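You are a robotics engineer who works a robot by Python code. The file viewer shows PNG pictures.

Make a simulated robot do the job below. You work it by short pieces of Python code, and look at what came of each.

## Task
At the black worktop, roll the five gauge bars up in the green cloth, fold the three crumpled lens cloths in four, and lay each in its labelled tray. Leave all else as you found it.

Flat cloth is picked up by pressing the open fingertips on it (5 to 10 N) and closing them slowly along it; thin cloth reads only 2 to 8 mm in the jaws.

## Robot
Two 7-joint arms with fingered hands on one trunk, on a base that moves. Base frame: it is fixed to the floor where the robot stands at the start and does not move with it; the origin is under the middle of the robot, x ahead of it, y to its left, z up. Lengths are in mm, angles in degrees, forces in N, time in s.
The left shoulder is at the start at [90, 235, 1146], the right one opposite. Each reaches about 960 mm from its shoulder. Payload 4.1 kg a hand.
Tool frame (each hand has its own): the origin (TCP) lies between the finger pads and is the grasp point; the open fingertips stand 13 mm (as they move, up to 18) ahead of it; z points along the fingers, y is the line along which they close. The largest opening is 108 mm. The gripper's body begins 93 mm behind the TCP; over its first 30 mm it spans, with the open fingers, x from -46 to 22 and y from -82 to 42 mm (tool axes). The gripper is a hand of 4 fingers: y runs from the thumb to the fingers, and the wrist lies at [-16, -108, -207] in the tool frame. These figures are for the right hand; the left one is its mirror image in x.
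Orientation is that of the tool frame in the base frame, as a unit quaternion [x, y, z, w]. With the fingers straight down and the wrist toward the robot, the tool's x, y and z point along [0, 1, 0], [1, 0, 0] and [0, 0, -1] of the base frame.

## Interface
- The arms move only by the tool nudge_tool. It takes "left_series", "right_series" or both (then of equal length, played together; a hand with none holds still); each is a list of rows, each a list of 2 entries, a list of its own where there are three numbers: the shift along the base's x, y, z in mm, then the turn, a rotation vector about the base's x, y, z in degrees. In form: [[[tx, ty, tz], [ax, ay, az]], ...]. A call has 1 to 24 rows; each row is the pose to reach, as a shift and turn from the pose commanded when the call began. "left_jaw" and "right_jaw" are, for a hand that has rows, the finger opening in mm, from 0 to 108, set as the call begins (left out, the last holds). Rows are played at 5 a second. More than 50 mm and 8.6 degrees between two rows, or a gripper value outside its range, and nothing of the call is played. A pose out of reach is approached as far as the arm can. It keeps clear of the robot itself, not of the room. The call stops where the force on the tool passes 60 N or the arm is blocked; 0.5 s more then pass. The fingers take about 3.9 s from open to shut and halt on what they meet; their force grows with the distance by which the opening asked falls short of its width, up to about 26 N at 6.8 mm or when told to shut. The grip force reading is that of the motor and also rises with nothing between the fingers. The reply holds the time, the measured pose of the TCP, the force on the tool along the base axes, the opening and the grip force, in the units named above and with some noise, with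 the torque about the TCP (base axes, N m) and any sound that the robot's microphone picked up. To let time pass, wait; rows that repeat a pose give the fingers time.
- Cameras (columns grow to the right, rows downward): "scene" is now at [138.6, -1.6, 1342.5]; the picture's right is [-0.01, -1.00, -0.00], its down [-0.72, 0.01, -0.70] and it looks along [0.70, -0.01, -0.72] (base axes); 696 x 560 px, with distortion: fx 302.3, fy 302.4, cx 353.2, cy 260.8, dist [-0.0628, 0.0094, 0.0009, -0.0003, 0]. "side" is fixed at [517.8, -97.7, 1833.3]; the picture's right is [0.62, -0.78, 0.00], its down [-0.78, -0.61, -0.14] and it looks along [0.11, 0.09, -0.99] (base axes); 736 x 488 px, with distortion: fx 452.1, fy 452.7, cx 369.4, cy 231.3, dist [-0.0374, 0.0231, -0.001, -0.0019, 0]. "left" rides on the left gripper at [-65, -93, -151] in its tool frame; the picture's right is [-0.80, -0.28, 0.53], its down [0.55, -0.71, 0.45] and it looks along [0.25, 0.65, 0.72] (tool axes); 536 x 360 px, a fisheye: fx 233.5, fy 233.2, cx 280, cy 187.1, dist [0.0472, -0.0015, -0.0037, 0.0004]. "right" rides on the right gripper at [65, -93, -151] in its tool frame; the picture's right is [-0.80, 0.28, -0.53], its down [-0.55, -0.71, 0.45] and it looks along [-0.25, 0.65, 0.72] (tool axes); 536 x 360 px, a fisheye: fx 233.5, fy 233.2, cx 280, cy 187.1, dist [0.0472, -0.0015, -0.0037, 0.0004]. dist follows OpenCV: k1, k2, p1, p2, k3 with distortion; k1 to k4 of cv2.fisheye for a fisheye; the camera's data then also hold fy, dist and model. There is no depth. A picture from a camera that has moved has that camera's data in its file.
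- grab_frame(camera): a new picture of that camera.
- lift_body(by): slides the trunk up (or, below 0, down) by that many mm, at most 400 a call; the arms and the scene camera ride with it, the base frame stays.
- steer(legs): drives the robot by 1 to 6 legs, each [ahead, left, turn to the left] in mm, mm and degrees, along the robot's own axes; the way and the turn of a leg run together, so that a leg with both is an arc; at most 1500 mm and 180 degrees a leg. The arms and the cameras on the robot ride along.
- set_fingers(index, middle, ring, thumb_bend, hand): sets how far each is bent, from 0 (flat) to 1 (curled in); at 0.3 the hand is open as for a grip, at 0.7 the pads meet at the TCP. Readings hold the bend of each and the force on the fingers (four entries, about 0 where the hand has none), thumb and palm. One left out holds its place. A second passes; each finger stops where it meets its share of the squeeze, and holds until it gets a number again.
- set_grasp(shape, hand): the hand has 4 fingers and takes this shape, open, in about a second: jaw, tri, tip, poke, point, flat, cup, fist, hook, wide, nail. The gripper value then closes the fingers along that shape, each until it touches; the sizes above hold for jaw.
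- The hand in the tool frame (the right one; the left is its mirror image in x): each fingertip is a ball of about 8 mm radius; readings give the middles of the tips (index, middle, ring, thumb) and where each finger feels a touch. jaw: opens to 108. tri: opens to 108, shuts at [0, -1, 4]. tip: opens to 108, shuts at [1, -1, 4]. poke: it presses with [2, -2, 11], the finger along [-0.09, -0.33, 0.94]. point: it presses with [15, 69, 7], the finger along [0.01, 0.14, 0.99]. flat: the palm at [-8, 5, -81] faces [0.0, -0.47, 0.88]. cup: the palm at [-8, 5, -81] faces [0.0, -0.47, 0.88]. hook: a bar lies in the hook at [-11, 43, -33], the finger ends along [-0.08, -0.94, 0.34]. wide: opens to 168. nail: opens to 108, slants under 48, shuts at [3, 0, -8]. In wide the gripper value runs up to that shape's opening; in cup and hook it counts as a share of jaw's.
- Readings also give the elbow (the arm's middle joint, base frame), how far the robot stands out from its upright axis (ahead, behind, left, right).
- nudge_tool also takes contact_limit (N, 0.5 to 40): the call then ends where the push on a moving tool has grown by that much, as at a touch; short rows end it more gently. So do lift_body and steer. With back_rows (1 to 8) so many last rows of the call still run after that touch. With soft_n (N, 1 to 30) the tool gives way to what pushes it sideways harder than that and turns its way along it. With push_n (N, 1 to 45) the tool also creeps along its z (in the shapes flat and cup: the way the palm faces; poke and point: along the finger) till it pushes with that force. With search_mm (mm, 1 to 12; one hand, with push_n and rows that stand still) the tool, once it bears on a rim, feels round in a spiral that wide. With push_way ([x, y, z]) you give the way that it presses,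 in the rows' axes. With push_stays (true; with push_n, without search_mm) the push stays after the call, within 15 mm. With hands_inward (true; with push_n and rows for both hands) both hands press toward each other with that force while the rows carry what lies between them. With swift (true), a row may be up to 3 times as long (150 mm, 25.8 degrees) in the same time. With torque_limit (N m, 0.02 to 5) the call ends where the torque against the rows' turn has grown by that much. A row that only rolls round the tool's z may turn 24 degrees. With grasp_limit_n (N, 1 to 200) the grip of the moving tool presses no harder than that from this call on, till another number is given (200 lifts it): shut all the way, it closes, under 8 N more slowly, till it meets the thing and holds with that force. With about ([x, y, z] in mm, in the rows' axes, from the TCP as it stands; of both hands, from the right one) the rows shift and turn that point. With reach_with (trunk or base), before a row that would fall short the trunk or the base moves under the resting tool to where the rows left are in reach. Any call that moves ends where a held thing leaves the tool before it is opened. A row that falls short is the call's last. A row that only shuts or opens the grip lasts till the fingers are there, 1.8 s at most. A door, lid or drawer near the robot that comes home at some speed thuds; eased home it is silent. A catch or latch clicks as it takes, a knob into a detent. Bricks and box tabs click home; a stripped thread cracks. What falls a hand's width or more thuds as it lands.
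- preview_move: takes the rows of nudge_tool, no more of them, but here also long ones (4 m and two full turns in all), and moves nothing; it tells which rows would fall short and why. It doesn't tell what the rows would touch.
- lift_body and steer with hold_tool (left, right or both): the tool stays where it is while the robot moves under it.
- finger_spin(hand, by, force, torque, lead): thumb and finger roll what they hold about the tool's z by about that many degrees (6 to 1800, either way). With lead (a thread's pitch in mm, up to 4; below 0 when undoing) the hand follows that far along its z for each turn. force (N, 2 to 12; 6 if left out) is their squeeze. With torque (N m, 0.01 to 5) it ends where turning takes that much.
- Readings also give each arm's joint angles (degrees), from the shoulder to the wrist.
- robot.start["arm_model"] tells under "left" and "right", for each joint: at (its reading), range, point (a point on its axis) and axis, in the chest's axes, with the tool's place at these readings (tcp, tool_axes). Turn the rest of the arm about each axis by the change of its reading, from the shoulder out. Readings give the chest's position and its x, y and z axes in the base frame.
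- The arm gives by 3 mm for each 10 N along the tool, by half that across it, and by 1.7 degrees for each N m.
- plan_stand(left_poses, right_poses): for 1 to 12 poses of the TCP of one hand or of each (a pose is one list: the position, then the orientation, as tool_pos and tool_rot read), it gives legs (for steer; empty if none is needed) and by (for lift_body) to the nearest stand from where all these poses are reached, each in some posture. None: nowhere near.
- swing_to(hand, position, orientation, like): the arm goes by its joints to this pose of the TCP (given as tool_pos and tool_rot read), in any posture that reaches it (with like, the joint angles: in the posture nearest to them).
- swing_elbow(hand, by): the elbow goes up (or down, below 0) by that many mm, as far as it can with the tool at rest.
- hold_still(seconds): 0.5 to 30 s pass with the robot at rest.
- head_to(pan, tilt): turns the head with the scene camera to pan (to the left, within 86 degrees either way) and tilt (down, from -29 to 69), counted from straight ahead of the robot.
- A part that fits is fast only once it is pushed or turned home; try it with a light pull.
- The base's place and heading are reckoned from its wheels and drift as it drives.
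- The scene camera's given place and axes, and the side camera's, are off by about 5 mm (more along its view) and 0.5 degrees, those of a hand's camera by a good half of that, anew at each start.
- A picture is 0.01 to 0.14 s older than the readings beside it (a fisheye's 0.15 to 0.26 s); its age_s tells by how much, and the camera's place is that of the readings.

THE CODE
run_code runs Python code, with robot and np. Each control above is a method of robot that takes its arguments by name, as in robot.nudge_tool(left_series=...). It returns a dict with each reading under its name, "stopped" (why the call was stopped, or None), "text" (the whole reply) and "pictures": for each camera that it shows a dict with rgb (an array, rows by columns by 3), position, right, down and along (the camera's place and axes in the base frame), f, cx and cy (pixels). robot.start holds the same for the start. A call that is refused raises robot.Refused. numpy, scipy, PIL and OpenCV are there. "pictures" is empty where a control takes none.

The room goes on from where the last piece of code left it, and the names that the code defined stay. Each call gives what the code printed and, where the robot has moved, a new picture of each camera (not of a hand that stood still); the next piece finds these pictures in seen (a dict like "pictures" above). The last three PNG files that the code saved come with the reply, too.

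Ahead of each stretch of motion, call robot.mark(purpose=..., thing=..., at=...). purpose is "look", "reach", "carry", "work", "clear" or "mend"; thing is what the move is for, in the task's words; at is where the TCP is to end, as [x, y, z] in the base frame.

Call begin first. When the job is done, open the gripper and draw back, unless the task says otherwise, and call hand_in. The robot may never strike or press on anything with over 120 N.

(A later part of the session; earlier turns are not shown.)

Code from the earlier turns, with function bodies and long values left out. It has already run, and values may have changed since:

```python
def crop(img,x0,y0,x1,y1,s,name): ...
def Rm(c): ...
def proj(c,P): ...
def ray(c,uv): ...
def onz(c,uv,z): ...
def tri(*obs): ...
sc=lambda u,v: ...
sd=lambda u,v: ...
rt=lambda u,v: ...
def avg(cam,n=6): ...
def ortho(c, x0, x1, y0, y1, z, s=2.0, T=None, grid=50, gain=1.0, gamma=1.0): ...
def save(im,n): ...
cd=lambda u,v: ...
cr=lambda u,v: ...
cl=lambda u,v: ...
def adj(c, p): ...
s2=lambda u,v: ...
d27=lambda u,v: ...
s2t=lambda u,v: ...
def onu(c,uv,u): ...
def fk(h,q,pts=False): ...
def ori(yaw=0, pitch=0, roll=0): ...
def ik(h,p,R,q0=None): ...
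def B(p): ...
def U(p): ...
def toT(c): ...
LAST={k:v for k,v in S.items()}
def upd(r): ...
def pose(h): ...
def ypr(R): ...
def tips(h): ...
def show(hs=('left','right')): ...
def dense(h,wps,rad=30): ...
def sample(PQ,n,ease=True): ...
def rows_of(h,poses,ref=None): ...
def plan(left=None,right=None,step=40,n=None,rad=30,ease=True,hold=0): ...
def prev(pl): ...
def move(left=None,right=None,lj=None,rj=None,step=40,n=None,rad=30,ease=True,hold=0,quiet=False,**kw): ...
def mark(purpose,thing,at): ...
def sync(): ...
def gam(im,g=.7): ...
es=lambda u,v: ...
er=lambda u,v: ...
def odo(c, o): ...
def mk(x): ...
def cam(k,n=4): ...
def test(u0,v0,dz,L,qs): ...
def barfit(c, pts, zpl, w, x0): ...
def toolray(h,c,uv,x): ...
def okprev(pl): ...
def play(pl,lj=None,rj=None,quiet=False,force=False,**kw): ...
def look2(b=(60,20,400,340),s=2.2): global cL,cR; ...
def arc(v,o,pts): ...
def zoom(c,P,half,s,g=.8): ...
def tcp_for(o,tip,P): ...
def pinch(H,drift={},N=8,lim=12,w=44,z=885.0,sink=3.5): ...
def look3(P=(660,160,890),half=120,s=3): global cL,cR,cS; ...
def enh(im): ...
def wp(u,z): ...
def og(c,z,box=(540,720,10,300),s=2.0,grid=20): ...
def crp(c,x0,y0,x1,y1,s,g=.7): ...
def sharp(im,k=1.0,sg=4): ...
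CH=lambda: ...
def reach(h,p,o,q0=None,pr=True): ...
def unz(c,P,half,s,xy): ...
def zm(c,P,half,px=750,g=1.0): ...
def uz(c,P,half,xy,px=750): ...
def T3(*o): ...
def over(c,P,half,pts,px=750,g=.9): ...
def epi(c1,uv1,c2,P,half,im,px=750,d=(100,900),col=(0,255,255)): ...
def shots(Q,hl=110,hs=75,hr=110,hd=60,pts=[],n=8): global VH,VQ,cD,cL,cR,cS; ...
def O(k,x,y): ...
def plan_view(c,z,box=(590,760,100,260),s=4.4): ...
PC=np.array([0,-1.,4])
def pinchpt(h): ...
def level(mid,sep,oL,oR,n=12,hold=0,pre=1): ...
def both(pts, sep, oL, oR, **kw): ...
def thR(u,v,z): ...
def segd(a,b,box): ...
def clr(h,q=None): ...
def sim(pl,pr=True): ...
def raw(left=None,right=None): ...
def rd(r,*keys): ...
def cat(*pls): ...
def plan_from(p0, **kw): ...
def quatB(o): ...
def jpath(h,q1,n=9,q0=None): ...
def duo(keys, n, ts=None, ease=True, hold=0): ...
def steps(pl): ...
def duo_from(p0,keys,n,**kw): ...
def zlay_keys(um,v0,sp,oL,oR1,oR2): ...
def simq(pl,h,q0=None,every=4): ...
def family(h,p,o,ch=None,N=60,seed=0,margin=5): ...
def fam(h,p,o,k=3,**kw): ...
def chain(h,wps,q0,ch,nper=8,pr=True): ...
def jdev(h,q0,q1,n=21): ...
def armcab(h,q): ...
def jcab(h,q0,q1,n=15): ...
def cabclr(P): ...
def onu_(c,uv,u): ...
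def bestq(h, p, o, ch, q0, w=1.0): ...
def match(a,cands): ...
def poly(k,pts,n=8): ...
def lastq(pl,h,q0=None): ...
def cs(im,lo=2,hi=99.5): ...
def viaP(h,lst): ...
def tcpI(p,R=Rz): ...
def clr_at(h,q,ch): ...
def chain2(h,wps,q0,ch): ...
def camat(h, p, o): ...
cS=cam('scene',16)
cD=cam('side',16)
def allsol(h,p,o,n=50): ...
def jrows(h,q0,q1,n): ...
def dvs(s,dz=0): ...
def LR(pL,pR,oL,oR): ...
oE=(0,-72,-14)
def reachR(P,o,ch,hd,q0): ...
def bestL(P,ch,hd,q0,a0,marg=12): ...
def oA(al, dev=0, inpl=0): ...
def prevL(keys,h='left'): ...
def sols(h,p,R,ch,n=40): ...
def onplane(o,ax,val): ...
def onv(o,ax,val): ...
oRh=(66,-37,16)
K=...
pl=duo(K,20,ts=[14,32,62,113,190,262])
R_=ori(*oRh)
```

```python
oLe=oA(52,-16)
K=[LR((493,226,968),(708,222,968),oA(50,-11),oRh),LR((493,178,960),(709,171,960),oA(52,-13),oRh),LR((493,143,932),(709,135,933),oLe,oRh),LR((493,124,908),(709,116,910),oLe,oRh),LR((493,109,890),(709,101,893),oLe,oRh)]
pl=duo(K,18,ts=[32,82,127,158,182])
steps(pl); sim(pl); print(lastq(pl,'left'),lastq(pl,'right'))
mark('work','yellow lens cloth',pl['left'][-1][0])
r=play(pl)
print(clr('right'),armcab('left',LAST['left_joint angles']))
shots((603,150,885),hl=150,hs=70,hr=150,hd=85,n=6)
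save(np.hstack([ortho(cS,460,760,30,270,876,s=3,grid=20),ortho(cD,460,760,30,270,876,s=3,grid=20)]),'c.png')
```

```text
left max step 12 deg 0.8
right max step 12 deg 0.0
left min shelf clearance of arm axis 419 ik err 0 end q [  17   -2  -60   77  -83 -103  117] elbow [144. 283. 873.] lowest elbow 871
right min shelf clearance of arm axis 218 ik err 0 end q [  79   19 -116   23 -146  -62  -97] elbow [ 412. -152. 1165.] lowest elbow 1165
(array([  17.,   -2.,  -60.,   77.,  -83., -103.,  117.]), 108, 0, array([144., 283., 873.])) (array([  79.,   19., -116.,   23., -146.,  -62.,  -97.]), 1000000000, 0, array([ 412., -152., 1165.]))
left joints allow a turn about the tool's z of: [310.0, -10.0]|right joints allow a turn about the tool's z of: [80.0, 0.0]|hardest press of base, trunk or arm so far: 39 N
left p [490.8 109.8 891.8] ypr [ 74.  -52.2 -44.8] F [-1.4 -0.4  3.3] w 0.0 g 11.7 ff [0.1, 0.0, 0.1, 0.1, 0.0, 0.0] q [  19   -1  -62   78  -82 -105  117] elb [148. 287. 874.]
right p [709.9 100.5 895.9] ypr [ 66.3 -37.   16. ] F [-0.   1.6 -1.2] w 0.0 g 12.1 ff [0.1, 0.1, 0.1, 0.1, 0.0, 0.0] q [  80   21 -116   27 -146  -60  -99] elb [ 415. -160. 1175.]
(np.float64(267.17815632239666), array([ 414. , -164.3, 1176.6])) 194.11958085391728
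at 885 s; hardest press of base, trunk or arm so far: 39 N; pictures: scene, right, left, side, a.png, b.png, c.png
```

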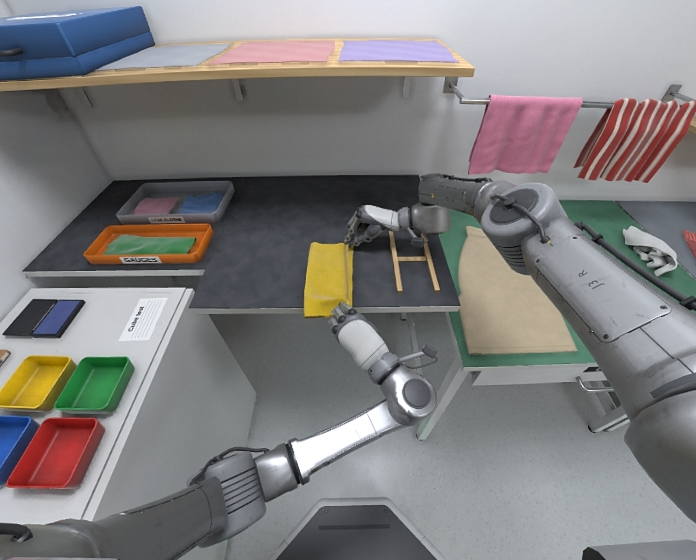

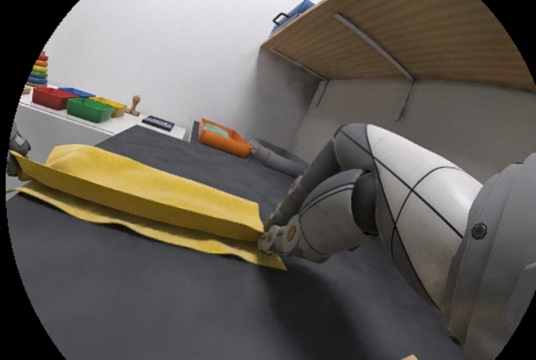

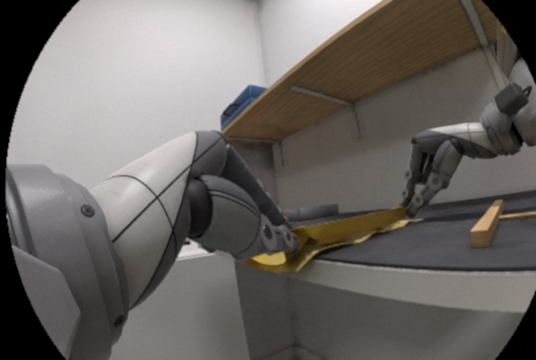

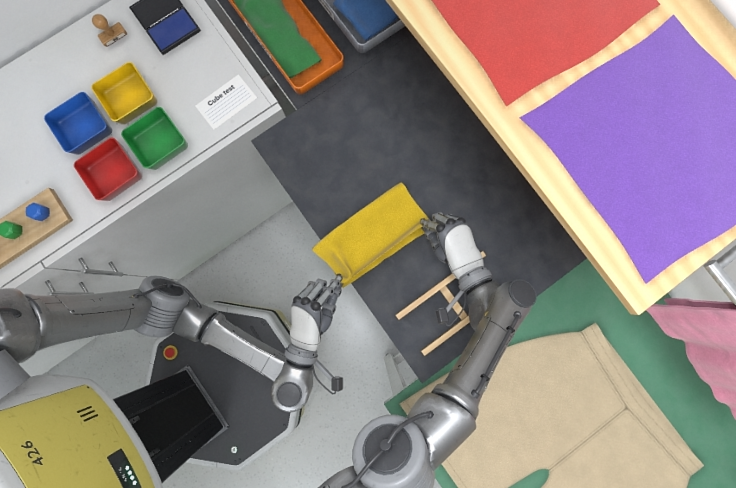

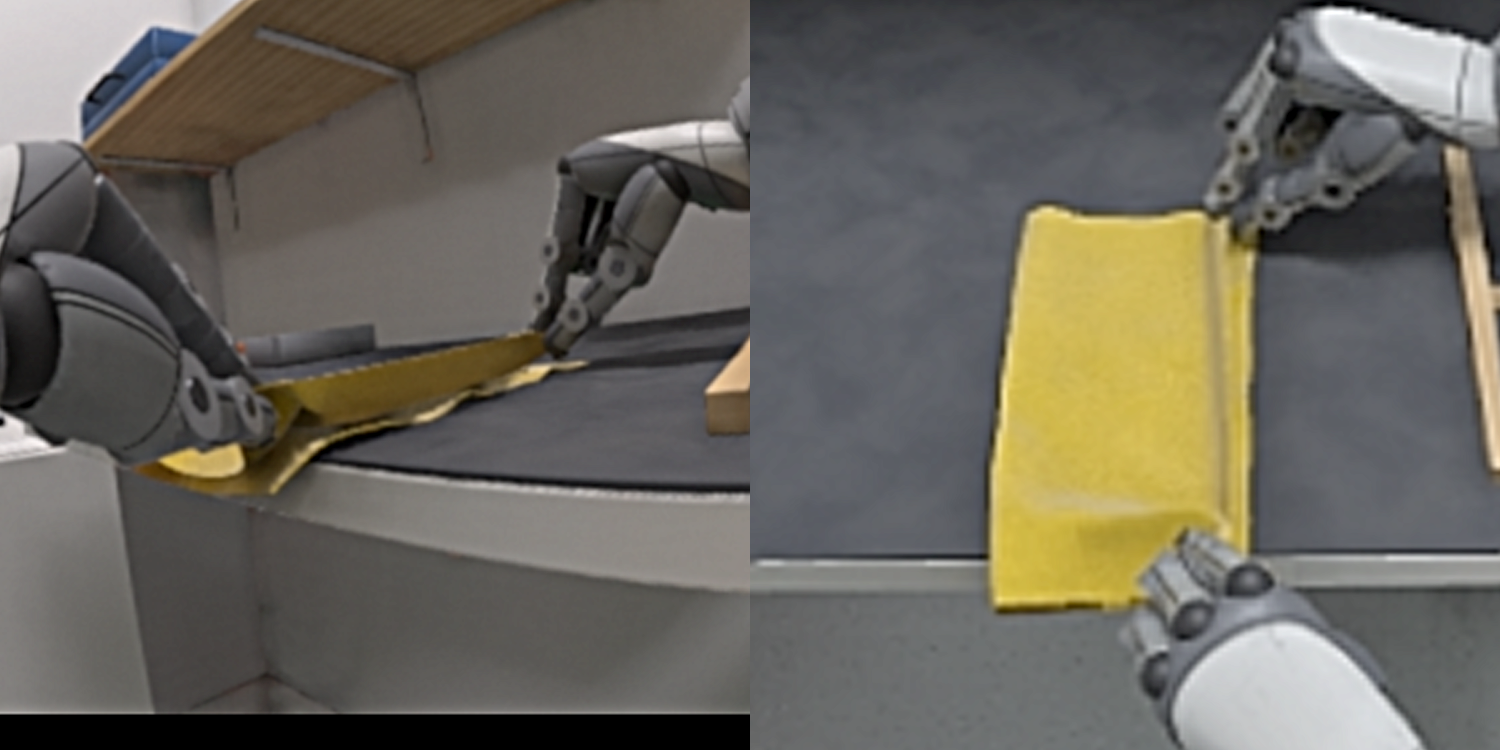

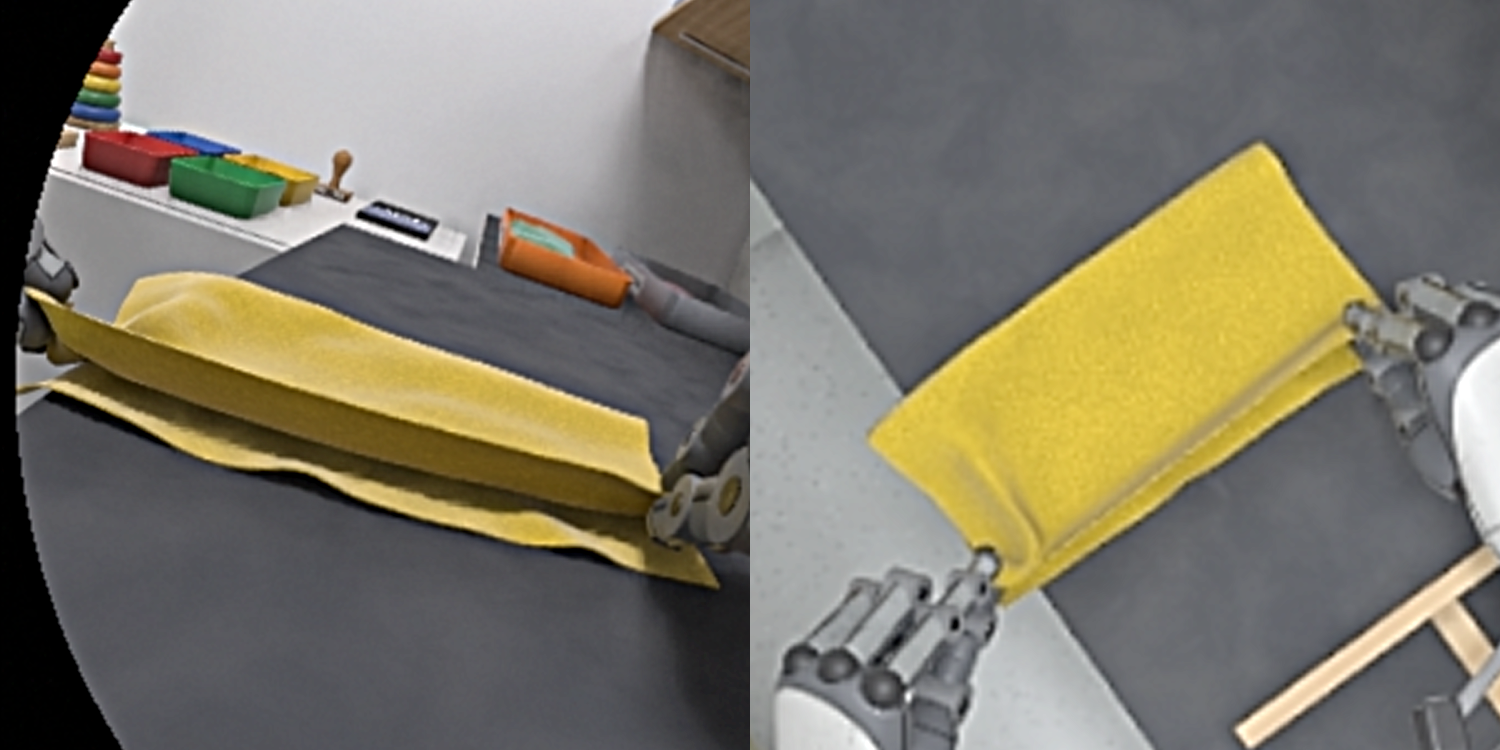

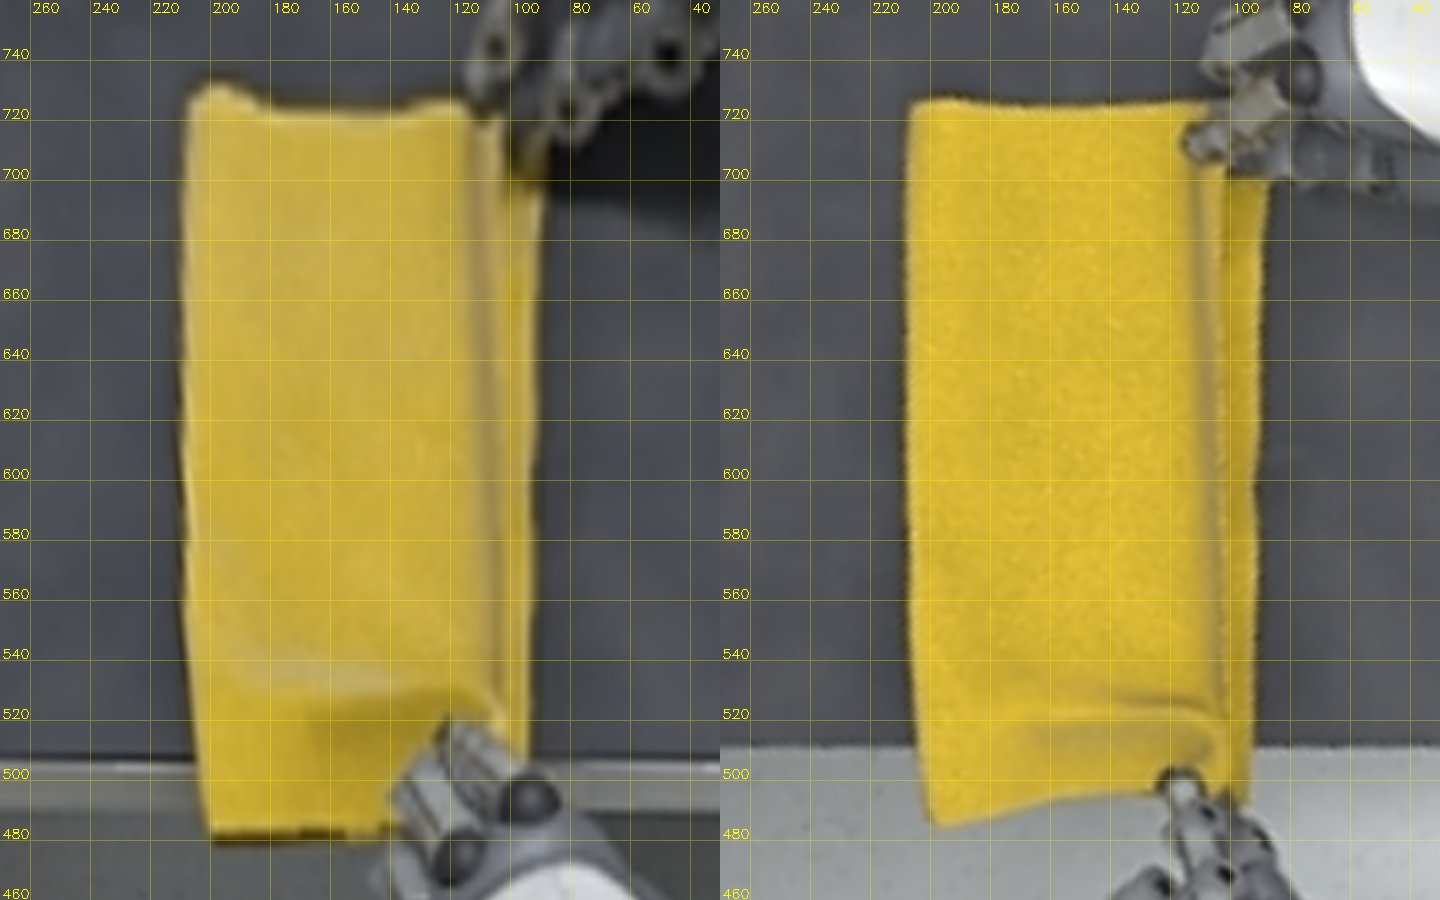

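```python
PLs=[(492,107,890),(490,104,891),(487,100,893),(481,95,897),(471,90,902),(457,88,906),(445,90,908),(438,94,908)]
PRs=[(709,99,894),(709,96,897),(709,91,900),(709,84,904),(709,74,912),(707,62,926),(704,52,944),(700,46,958)]
oLs=[oLe]*5+[oA(54,-20),oA(56,-25),oA(58,-29)]
pl={'left':[(np.array(p,float)-o@PC,o) for p,o in zip(PLs,oLs)],'right':[(np.array(p,float)-ori(*oRh)@PC,ori(*oRh)) for p in PRs]}
steps(pl)
mark('clear','yellow lens cloth',pl['left'][-1][0])
r=play(pl,lj=28,rj=26)
shots((603,150,885),hl=120,hs=70,hr=150,hd=85,n=8)
save(np.hstack([ortho(cS,460,760,30,270,876,s=3,grid=20),ortho(cD,460,760,30,270,876,s=3,grid=20)]),'c.png')
```

```text
left max step 15 deg 5.4
right max step 21 deg 0.0
left joints allow a turn about the tool's z of: [290.0, -40.0]|right joints allow a turn about the tool's z of: [80.0, -20.0]|hardest press of base, trunk or arm so far: 39 N
left p [435.   94.8 909.9] ypr [ 61.2 -58.2 -45.1] F [-0.3  0.5  2.7] w 29.5 g 0.1 ff [0.0, 0.0, 0.1, 0.0, 0.0, 0.0] q [  16    7  -72   91  -86 -101  112] elb [128. 342. 866.]
right p [700.7  44.8 961.8] ypr [ 66.1 -37.   15.9] F [ 0.4  1.8 -0.9] w 29.3 g 0.0 ff [0.0, 0.0, 0.0, 0.0, 0.0, 0.1] q [  88   34 -118   45 -143  -58 -101] elb [ 413. -228. 1249.]
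at 887 s; hardest press of base, trunk or arm so far: 39 N; pictures: scene, right, left, side, a.png, b.png, c.png
```

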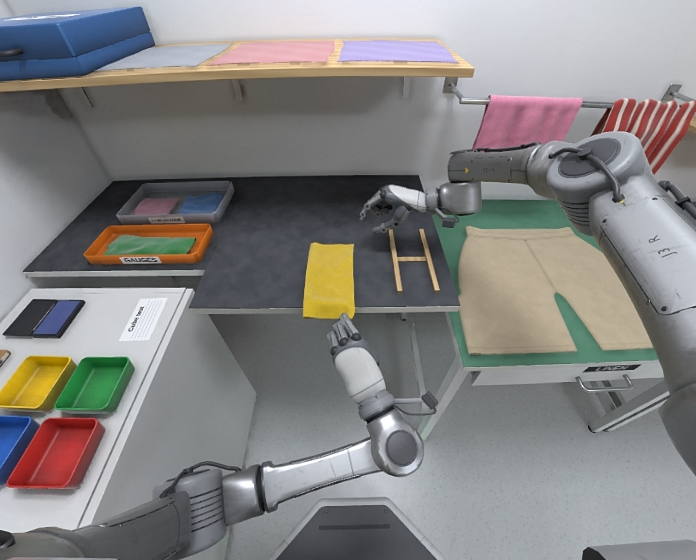

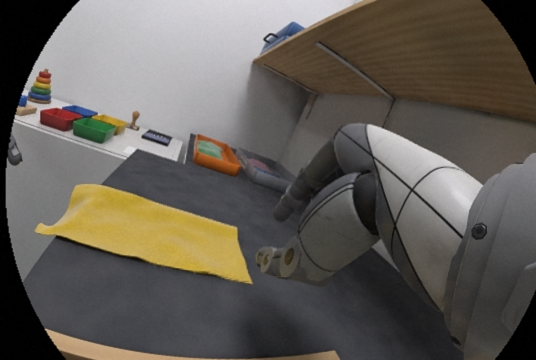

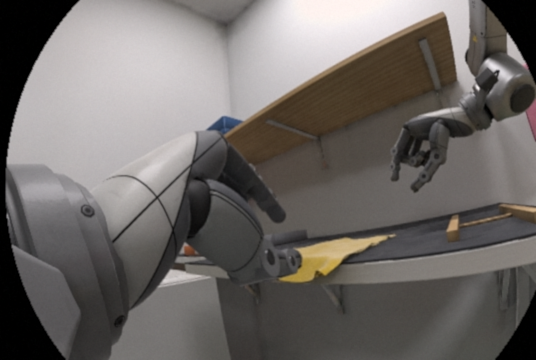

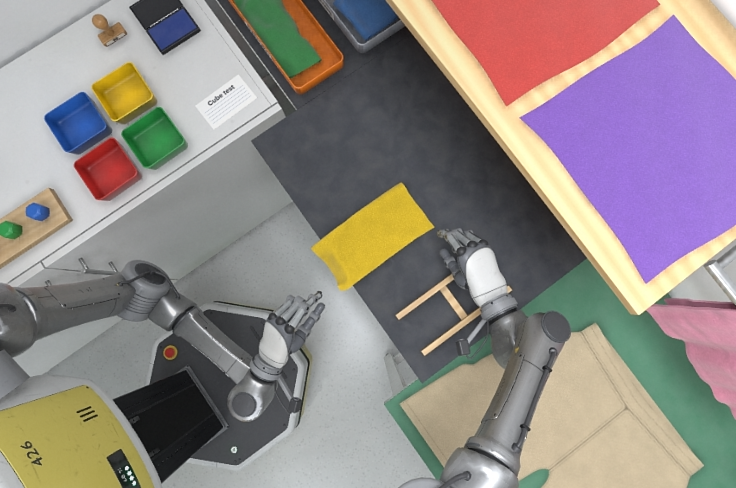

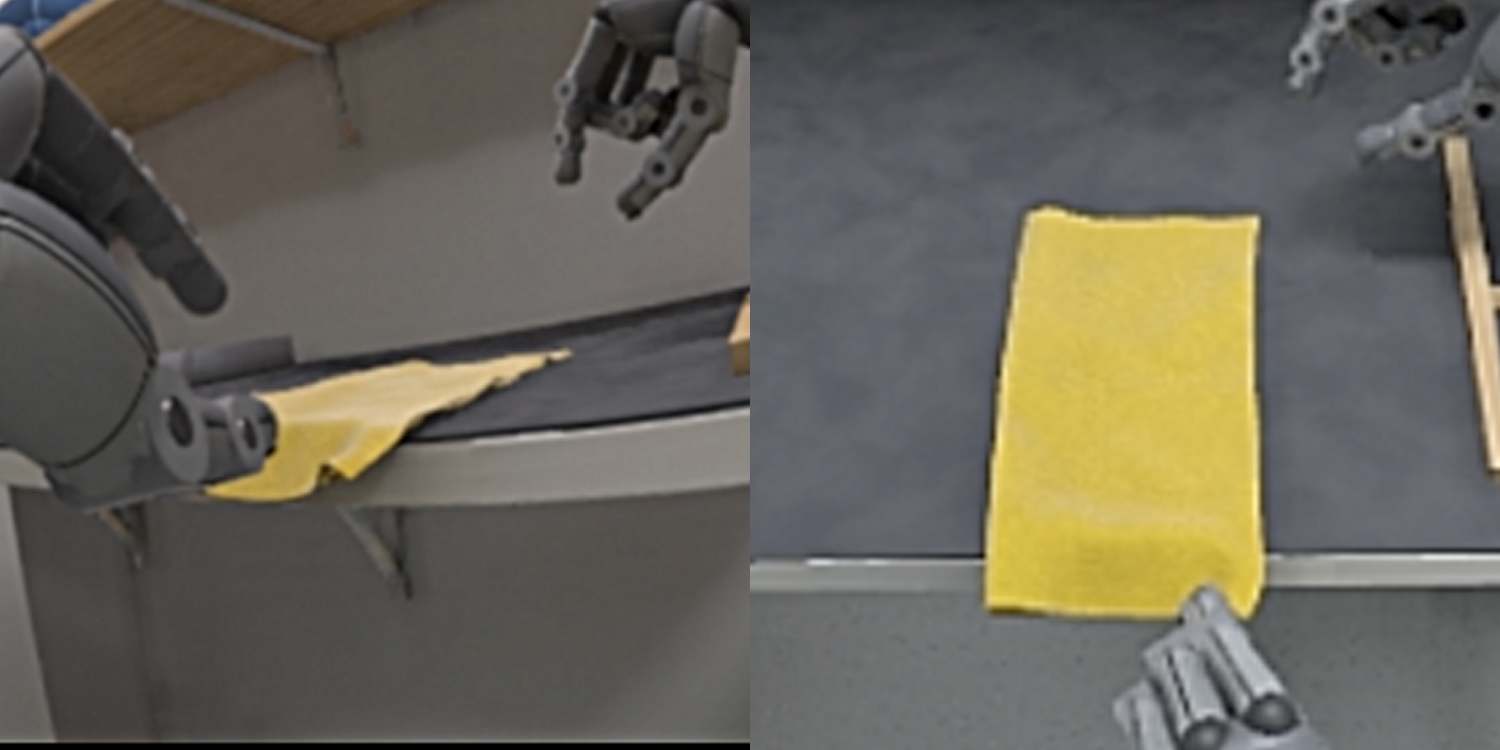

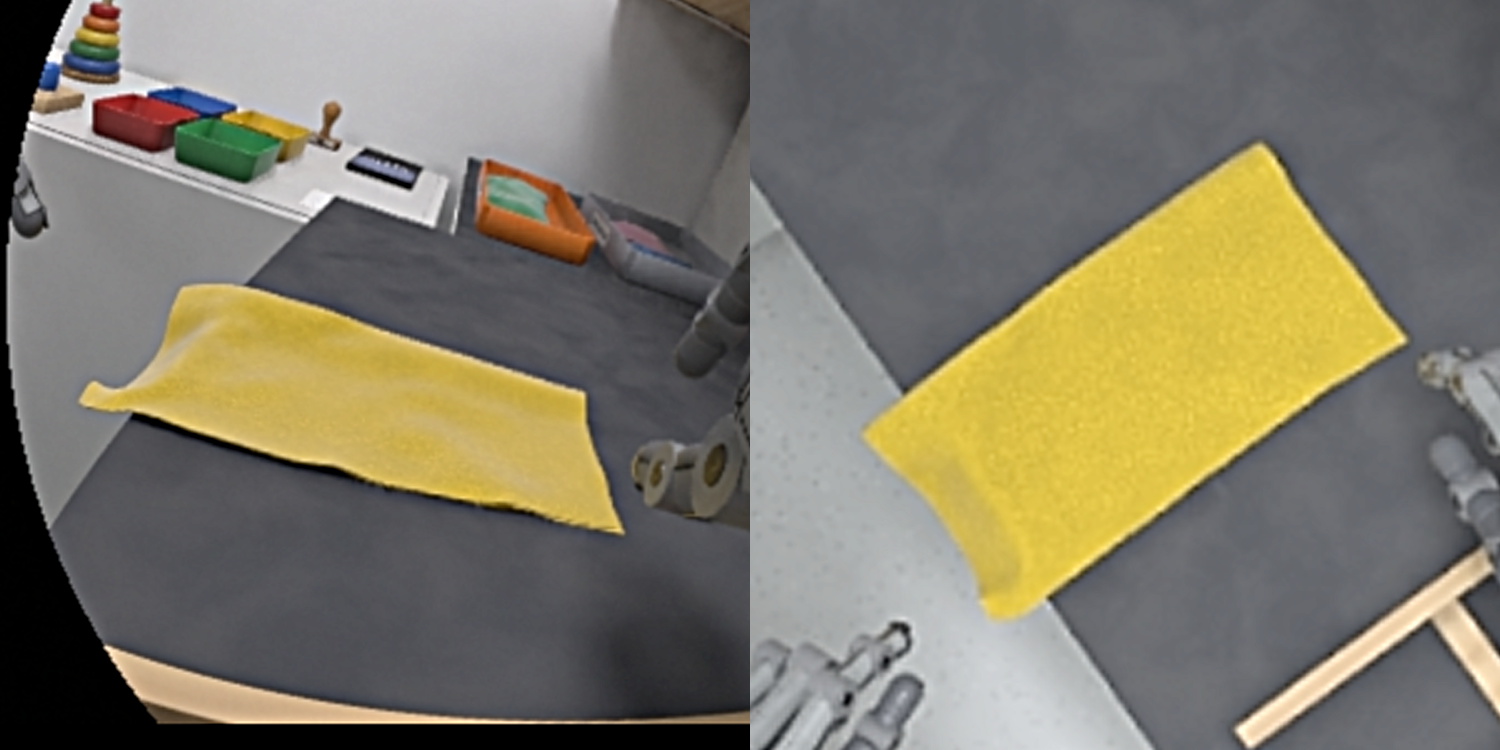

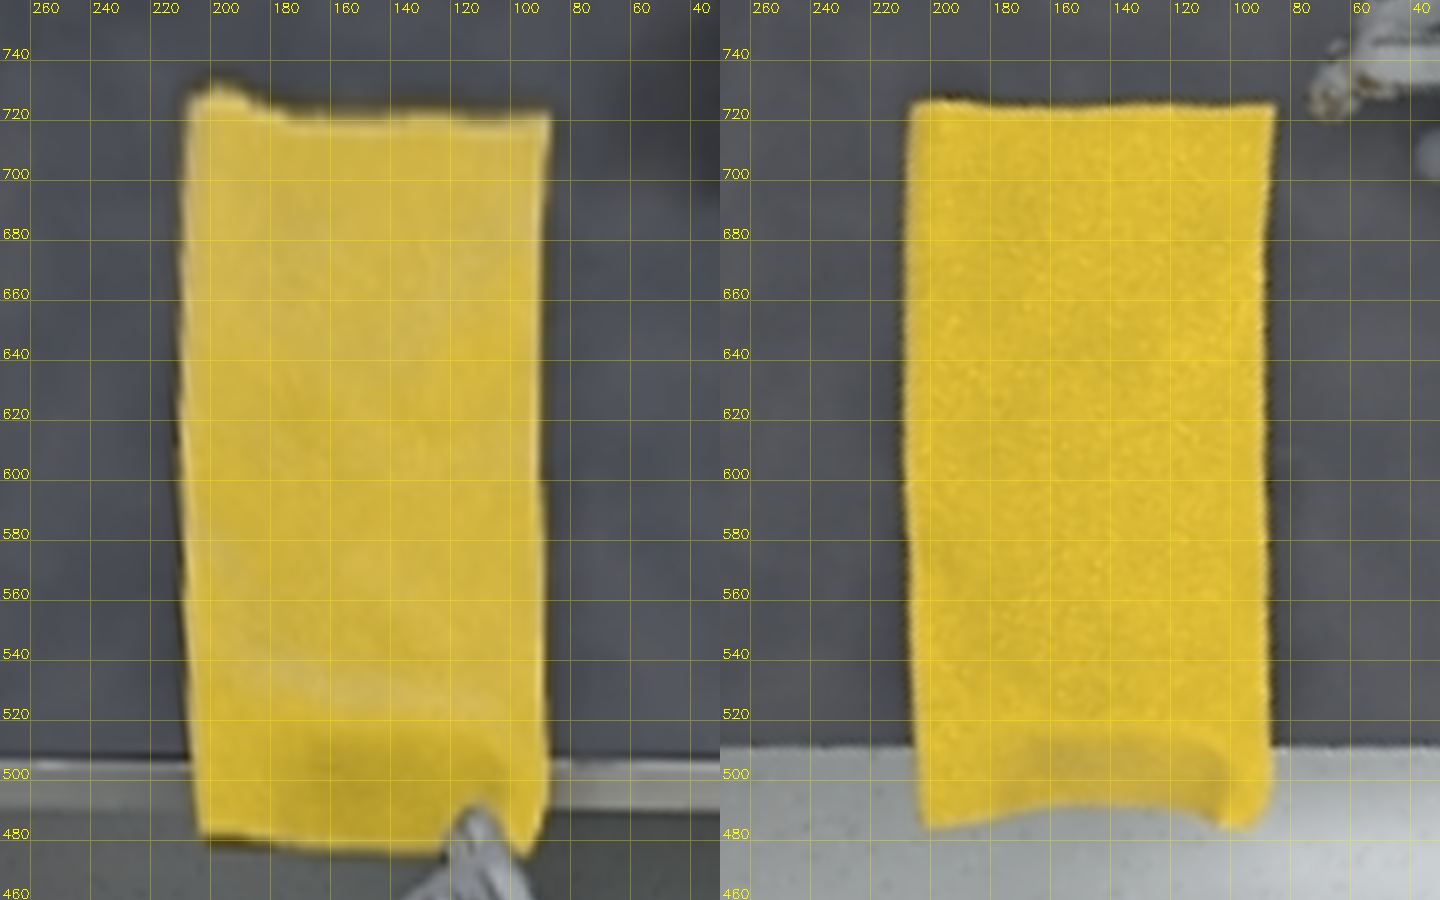

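```python
v=147.5
def W(u,z,p,vv=None,rl=None):
    rl=(-14*min(1,max(0,(-p-10)/62))) if rl is None else rl
    return ((u,v if vv is None else vv,z),(0,p,rl))
seq=[((445,125,885),(30,-66,-32)),W(455,857,-72),W(503,857,-72),W(495,879,-72),W(498,895,-57),W(506,922,-34),W(503,958,-14),W(474,987,-7),W(440,998,-6),W(480,992,-2),W(532,961,8),W(577,893,20),W(590,927,-15),W(560,948,-26),W(500,945,-45),W(460,908,-63),W(458,878,-72),W(499,877,-72)]
print(prevL(seq)[:600])
for ch in [CH(),(-110,37,1233)]:
    ch=np.array(ch,float); print(ch)
    q=np.array(LAST['left_joint angles'],float)
    for p,o in seq:
        for k_ in range(1): q,e=ik('left',np.array(p)-ch,ori(*o),q)
        Pp=fk('left',q,True)[2]+ch
        S=sols('left',p,ori(*o),ch,14)
        print(p,np.round(o),round(e),q.round().astype(int),Pp[3].round(),round(min(cabclr(Pp[3]+(Pp[5]-Pp[3])*f_) for f_ in (0,.3,.6,1))),'worst',min([s[2] for s in S]+[999]))
```

```text
every row is in reach
left fingertips at the last pose, as now bent (base frame): [[535.0, 3.0, 896.0], [486.0, 40.0, 887.0], [487.0, 60.0, 884.0], [522.0, 8.0, 854.0]]
[ -49.5   89.1 1233.2]
(445, 125, 885) [ 30 -66 -32] 0 [ 18  25 -78  98 -84 -86 118] [152. 457. 897.] 83 worst 87
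(455, 147.5, 857) [  0 -72 -14] 0 [ 24  36 -83  94 -89 -78 129] [178. 516. 938.] 78 worst 67
(503, 147.5, 857) [  0 -72 -14] 0 [ 27  35 -81  89 -87 -75 133] [202. 508. 946.] 89 worst 65
(495, 147.5, 879) [  0 -72 -14] 0 [ 27  36 -81  94 -86 -75 129] [201. 516. 950.] 90 worst 60
(498, 147.5, 895) [  0. -57. -11.] 0 [ 28  38 -80 108 -65 -73 112] [205. 524. 959.] 90 worst 58
(506, 147.5, 922) [  0. -34.  -5.] 0 [ 27  32 -67 123 -31 -81  82] [212. 493. 943.] 94 worst 77
(503, 147.5, 958) [  0. -14.  -1.] 0 [  37   27  -57  129   -1 -103   71] [274. 454. 970.] 139 worst 126
(474, 147.5, 987) [ 0 -7  0] 0 [  47   31  -60  135   15 -112   81] [ 318.  465. 1024.] 177 worst 177
(440, 147.5, 998) [ 0 -6  0] 8 [  56   37  -69  141   25 -112   95] [ 347.  483. 1085.] 210 worst 306
(480, 147.5, 992) [ 0 -2  0] 0 [  56   38  -65  135   30 -107   91] [ 348.  489. 1094.] 215 worst 188
(532, 147.5, 961) [0 8 0] 0 [ 57  37 -61 120  41 -99  83] [ 354.  480. 1097.] 222 worst 218
(577, 147.5, 893) [ 0 20  0] 0 [ 58  32 -61 100  50 -91  72] [ 362.  450. 1084.] 230 worst 323
(590, 147.5, 927) [  0. -15.  -1.] 0 [ 49  36 -68 115   7 -85  84] [ 323.  484. 1046.] 178 worst 237
(560, 147.5, 948) [  0. -26.  -4.] 0 [ 45  37 -71 121  -9 -86  88] [ 300.  501. 1028.] 154 worst 111
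(500, 147.5, 945) [  0. -45.  -8.] 0 [ 36  39 -80 123 -42 -83  98] [249. 524. 992.] 112 worst 72
(460, 147.5, 908) [  0. -63. -12.] 0 [ 32  39 -90 110 -71 -83 117] [225. 530. 976.] 96 worst 61
(458, 147.5, 878) [  0 -72 -14] 0 [ 32  37 -93  98 -82 -86 127] [224. 518. 967.] 100 worst 59
(499, 147.5, 877) [  0 -72 -14] 0 [ 35  37 -92  94 -79 -83 131] [241. 512. 976.] 110 worst 90
[-110.   37. 1233.]
(445, 125, 885) [ 30 -66 -32] 0 [ 20  31 -71  96 -81 -79 124] [101. 440. 916.] 105 worst 85
(455, 147.5, 857) [  0 -72 -14] 0 [ 25  41 -77  90 -89 -71 138] [124. 491. 960.] 109 worst 79
(503, 147.5, 857) [  0 -72 -14] 0 [ 29  39 -76  84 -88 -68 142] [149. 478. 965.] 121 worst 97
(495, 147.5, 879) [  0 -72 -14] 0 [ 28  41 -75  89 -86 -68 138] [146. 488. 971.] 121 worst 94
(498, 147.5, 895) [  0. -57. -11.] 0 [ 30  44 -75 103 -63 -64 120] [152. 503. 988.] 125 worst 91
(506, 147.5, 922) [  0. -34.  -5.] 0 [ 33  42 -65 118 -24 -71  89] [173. 491. 994.] 138 worst 123
(503, 147.5, 958) [  0. -14.  -1.] 0 [ 44  41 -60 124  10 -89  78] [ 235.  474. 1044.] 184 worst 158
(474, 147.5, 987) [ 0 -7  0] 0 [ 48  42 -56 130  22 -99  77] [ 250.  470. 1062.] 200 worst 179
(440, 147.5, 998) [ 0 -6  0] 0 [  47   42  -56  136   23 -104   80] [ 249.  471. 1061.] 198 worst 237
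(480, 147.5, 992) [ 0 -2  0] 0 [  50   41  -53  127   30 -100   76] [ 260.  464. 1071.] 211 worst 198
(532, 147.5, 961) [0 8 0] 0 [ 53  37 -51 111  40 -95  68] [ 279.  439. 1079.] 233 worst 364
(577, 147.5, 893) [ 0 20  0] 0 [ 56  31 -53  88  48 -89  58] [ 298.  395. 1076.] 259 worst 249
(590, 147.5, 927) [  0. -15.  -1.] 0 [ 44  35 -55 106   9 -77  70] [ 242.  438. 1023.] 190 worst 182
(560, 147.5, 948) [  0. -26.  -4.] 0 [ 37  37 -55 114  -6 -74  75] [208. 458. 999.] 160 worst 144
(500, 147.5, 945) [  0. -45.  -8.] 0 [ 24  39 -58 117 -40 -62  89] [128. 484. 957.] 110 worst 106
(460, 147.5, 908) [  0. -63. -12.] 0 [ 21  43 -68 105 -76 -61 121] [103. 506. 960.] 103 worst 79
(458, 147.5, 878) [  0 -72 -14] 0 [ 22  41 -72  93 -90 -67 136] [112. 496. 957.] 104 worst 80
(499, 147.5, 877) [  0 -72 -14] 0 [ 26  40 -71  88 -89 -64 139] [135. 485. 961.] 114 worst 111
at 887 s; hardest press of base, trunk or arm so far: 39 N; pictures: scene, side
```

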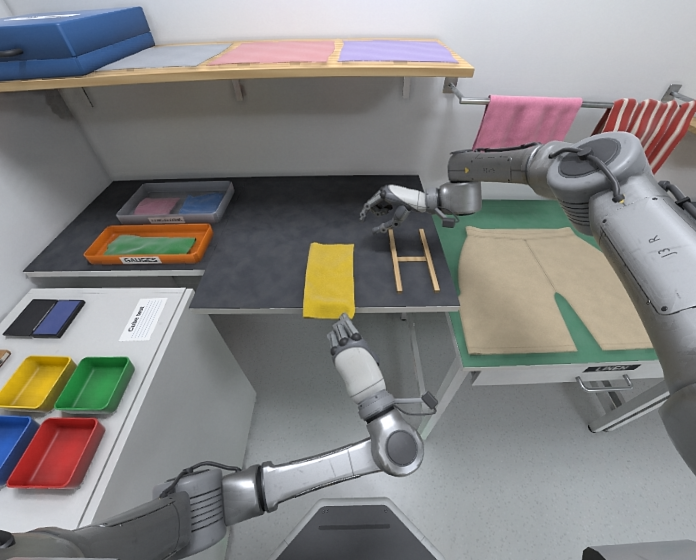

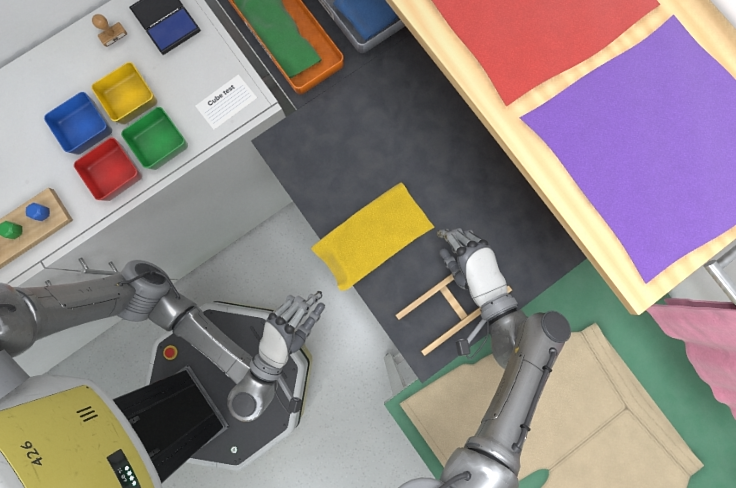

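```python
mark('reach','near end of the yellow lens cloth',(503,v,857))
r=robot.steer(legs=[[-60,-80,0]]); upd(r); sync(); print(r['stopped'],CH())
pl=plan(left=[((415,85,884),(32,-66,-31)),((440,135,862),(6,-71,-17)),((458,v,857),oE)],right=[((590,-60,1000),(45,-30,18)),((520,-70,1012),(28,-26,20))],n=12)
steps(pl); sim(pl); print(lastq(pl,'left'))
r=play(pl,lj=54)
print(armcab('left',LAST['left_joint angles']))
shots((505,147,870),hl=70,hs=45,hr=60,hd=45,n=8)
save(np.hstack([ortho(cS,440,740,30,270,876,s=3,grid=20),ortho(cD,440,740,30,270,876,s=3,grid=20)]),'c.png')
print(tips('left').round(1))
```

```text
None [-109.5    8.5 1233.2]
left max step 17 deg 3.8
right max step 16 deg 3.8
left min shelf clearance of arm axis 527 ik err 0 end q [ 26  44 -79  90 -89 -73 141] elbow [128. 481. 978.] lowest elbow 867
right min shelf clearance of arm axis 282 ik err 0 end q [ 102   58 -131  104  -64  -25 -169] elbow [ 279. -433. 1368.] lowest elbow 1248
(array([ 26.,  44., -79.,  90., -89., -73., 141.]), 116, 0, array([128., 481., 978.]))
left joints allow a turn about the tool's z of: [110.0, -160.0]|right joints allow a turn about the tool's z of: [360.0, 0.0]|hardest press of base, trunk or arm so far: 39 N
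left p [457.9 147.8 857.3] ypr [ -0.5 -71.9 -13.6] F [-3.1  1.1  0.8] w 54.5 g 0.1 ff [0.0, 0.0, 0.0, 0.0, 0.0, 0.1] q [ 26  44 -79  91 -89 -72 141] elb [124. 483. 978.]
right p [ 520.   -69.6 1012. ] ypr [ 28.  -25.9  20. ] F [ 0.5  1.9 -1.4] w 29.1 g 0.1 ff [0.0, 0.1, 0.0, 0.1, 0.0, 0.1] q [  62   65  -67  107 -123   20 -132] elb [ 233. -510. 1209.]
130.28884291572263
[[471.9 145.9 889.2]
 [411.7 169.1 867.7]
 [406.1 188.7 865.4]
 [449.8 149.9 822.5]]
at 892 s; hardest press of base, trunk or arm so far: 39 N; pictures: scene, right, left, side, a.png, b.png, c.png
```

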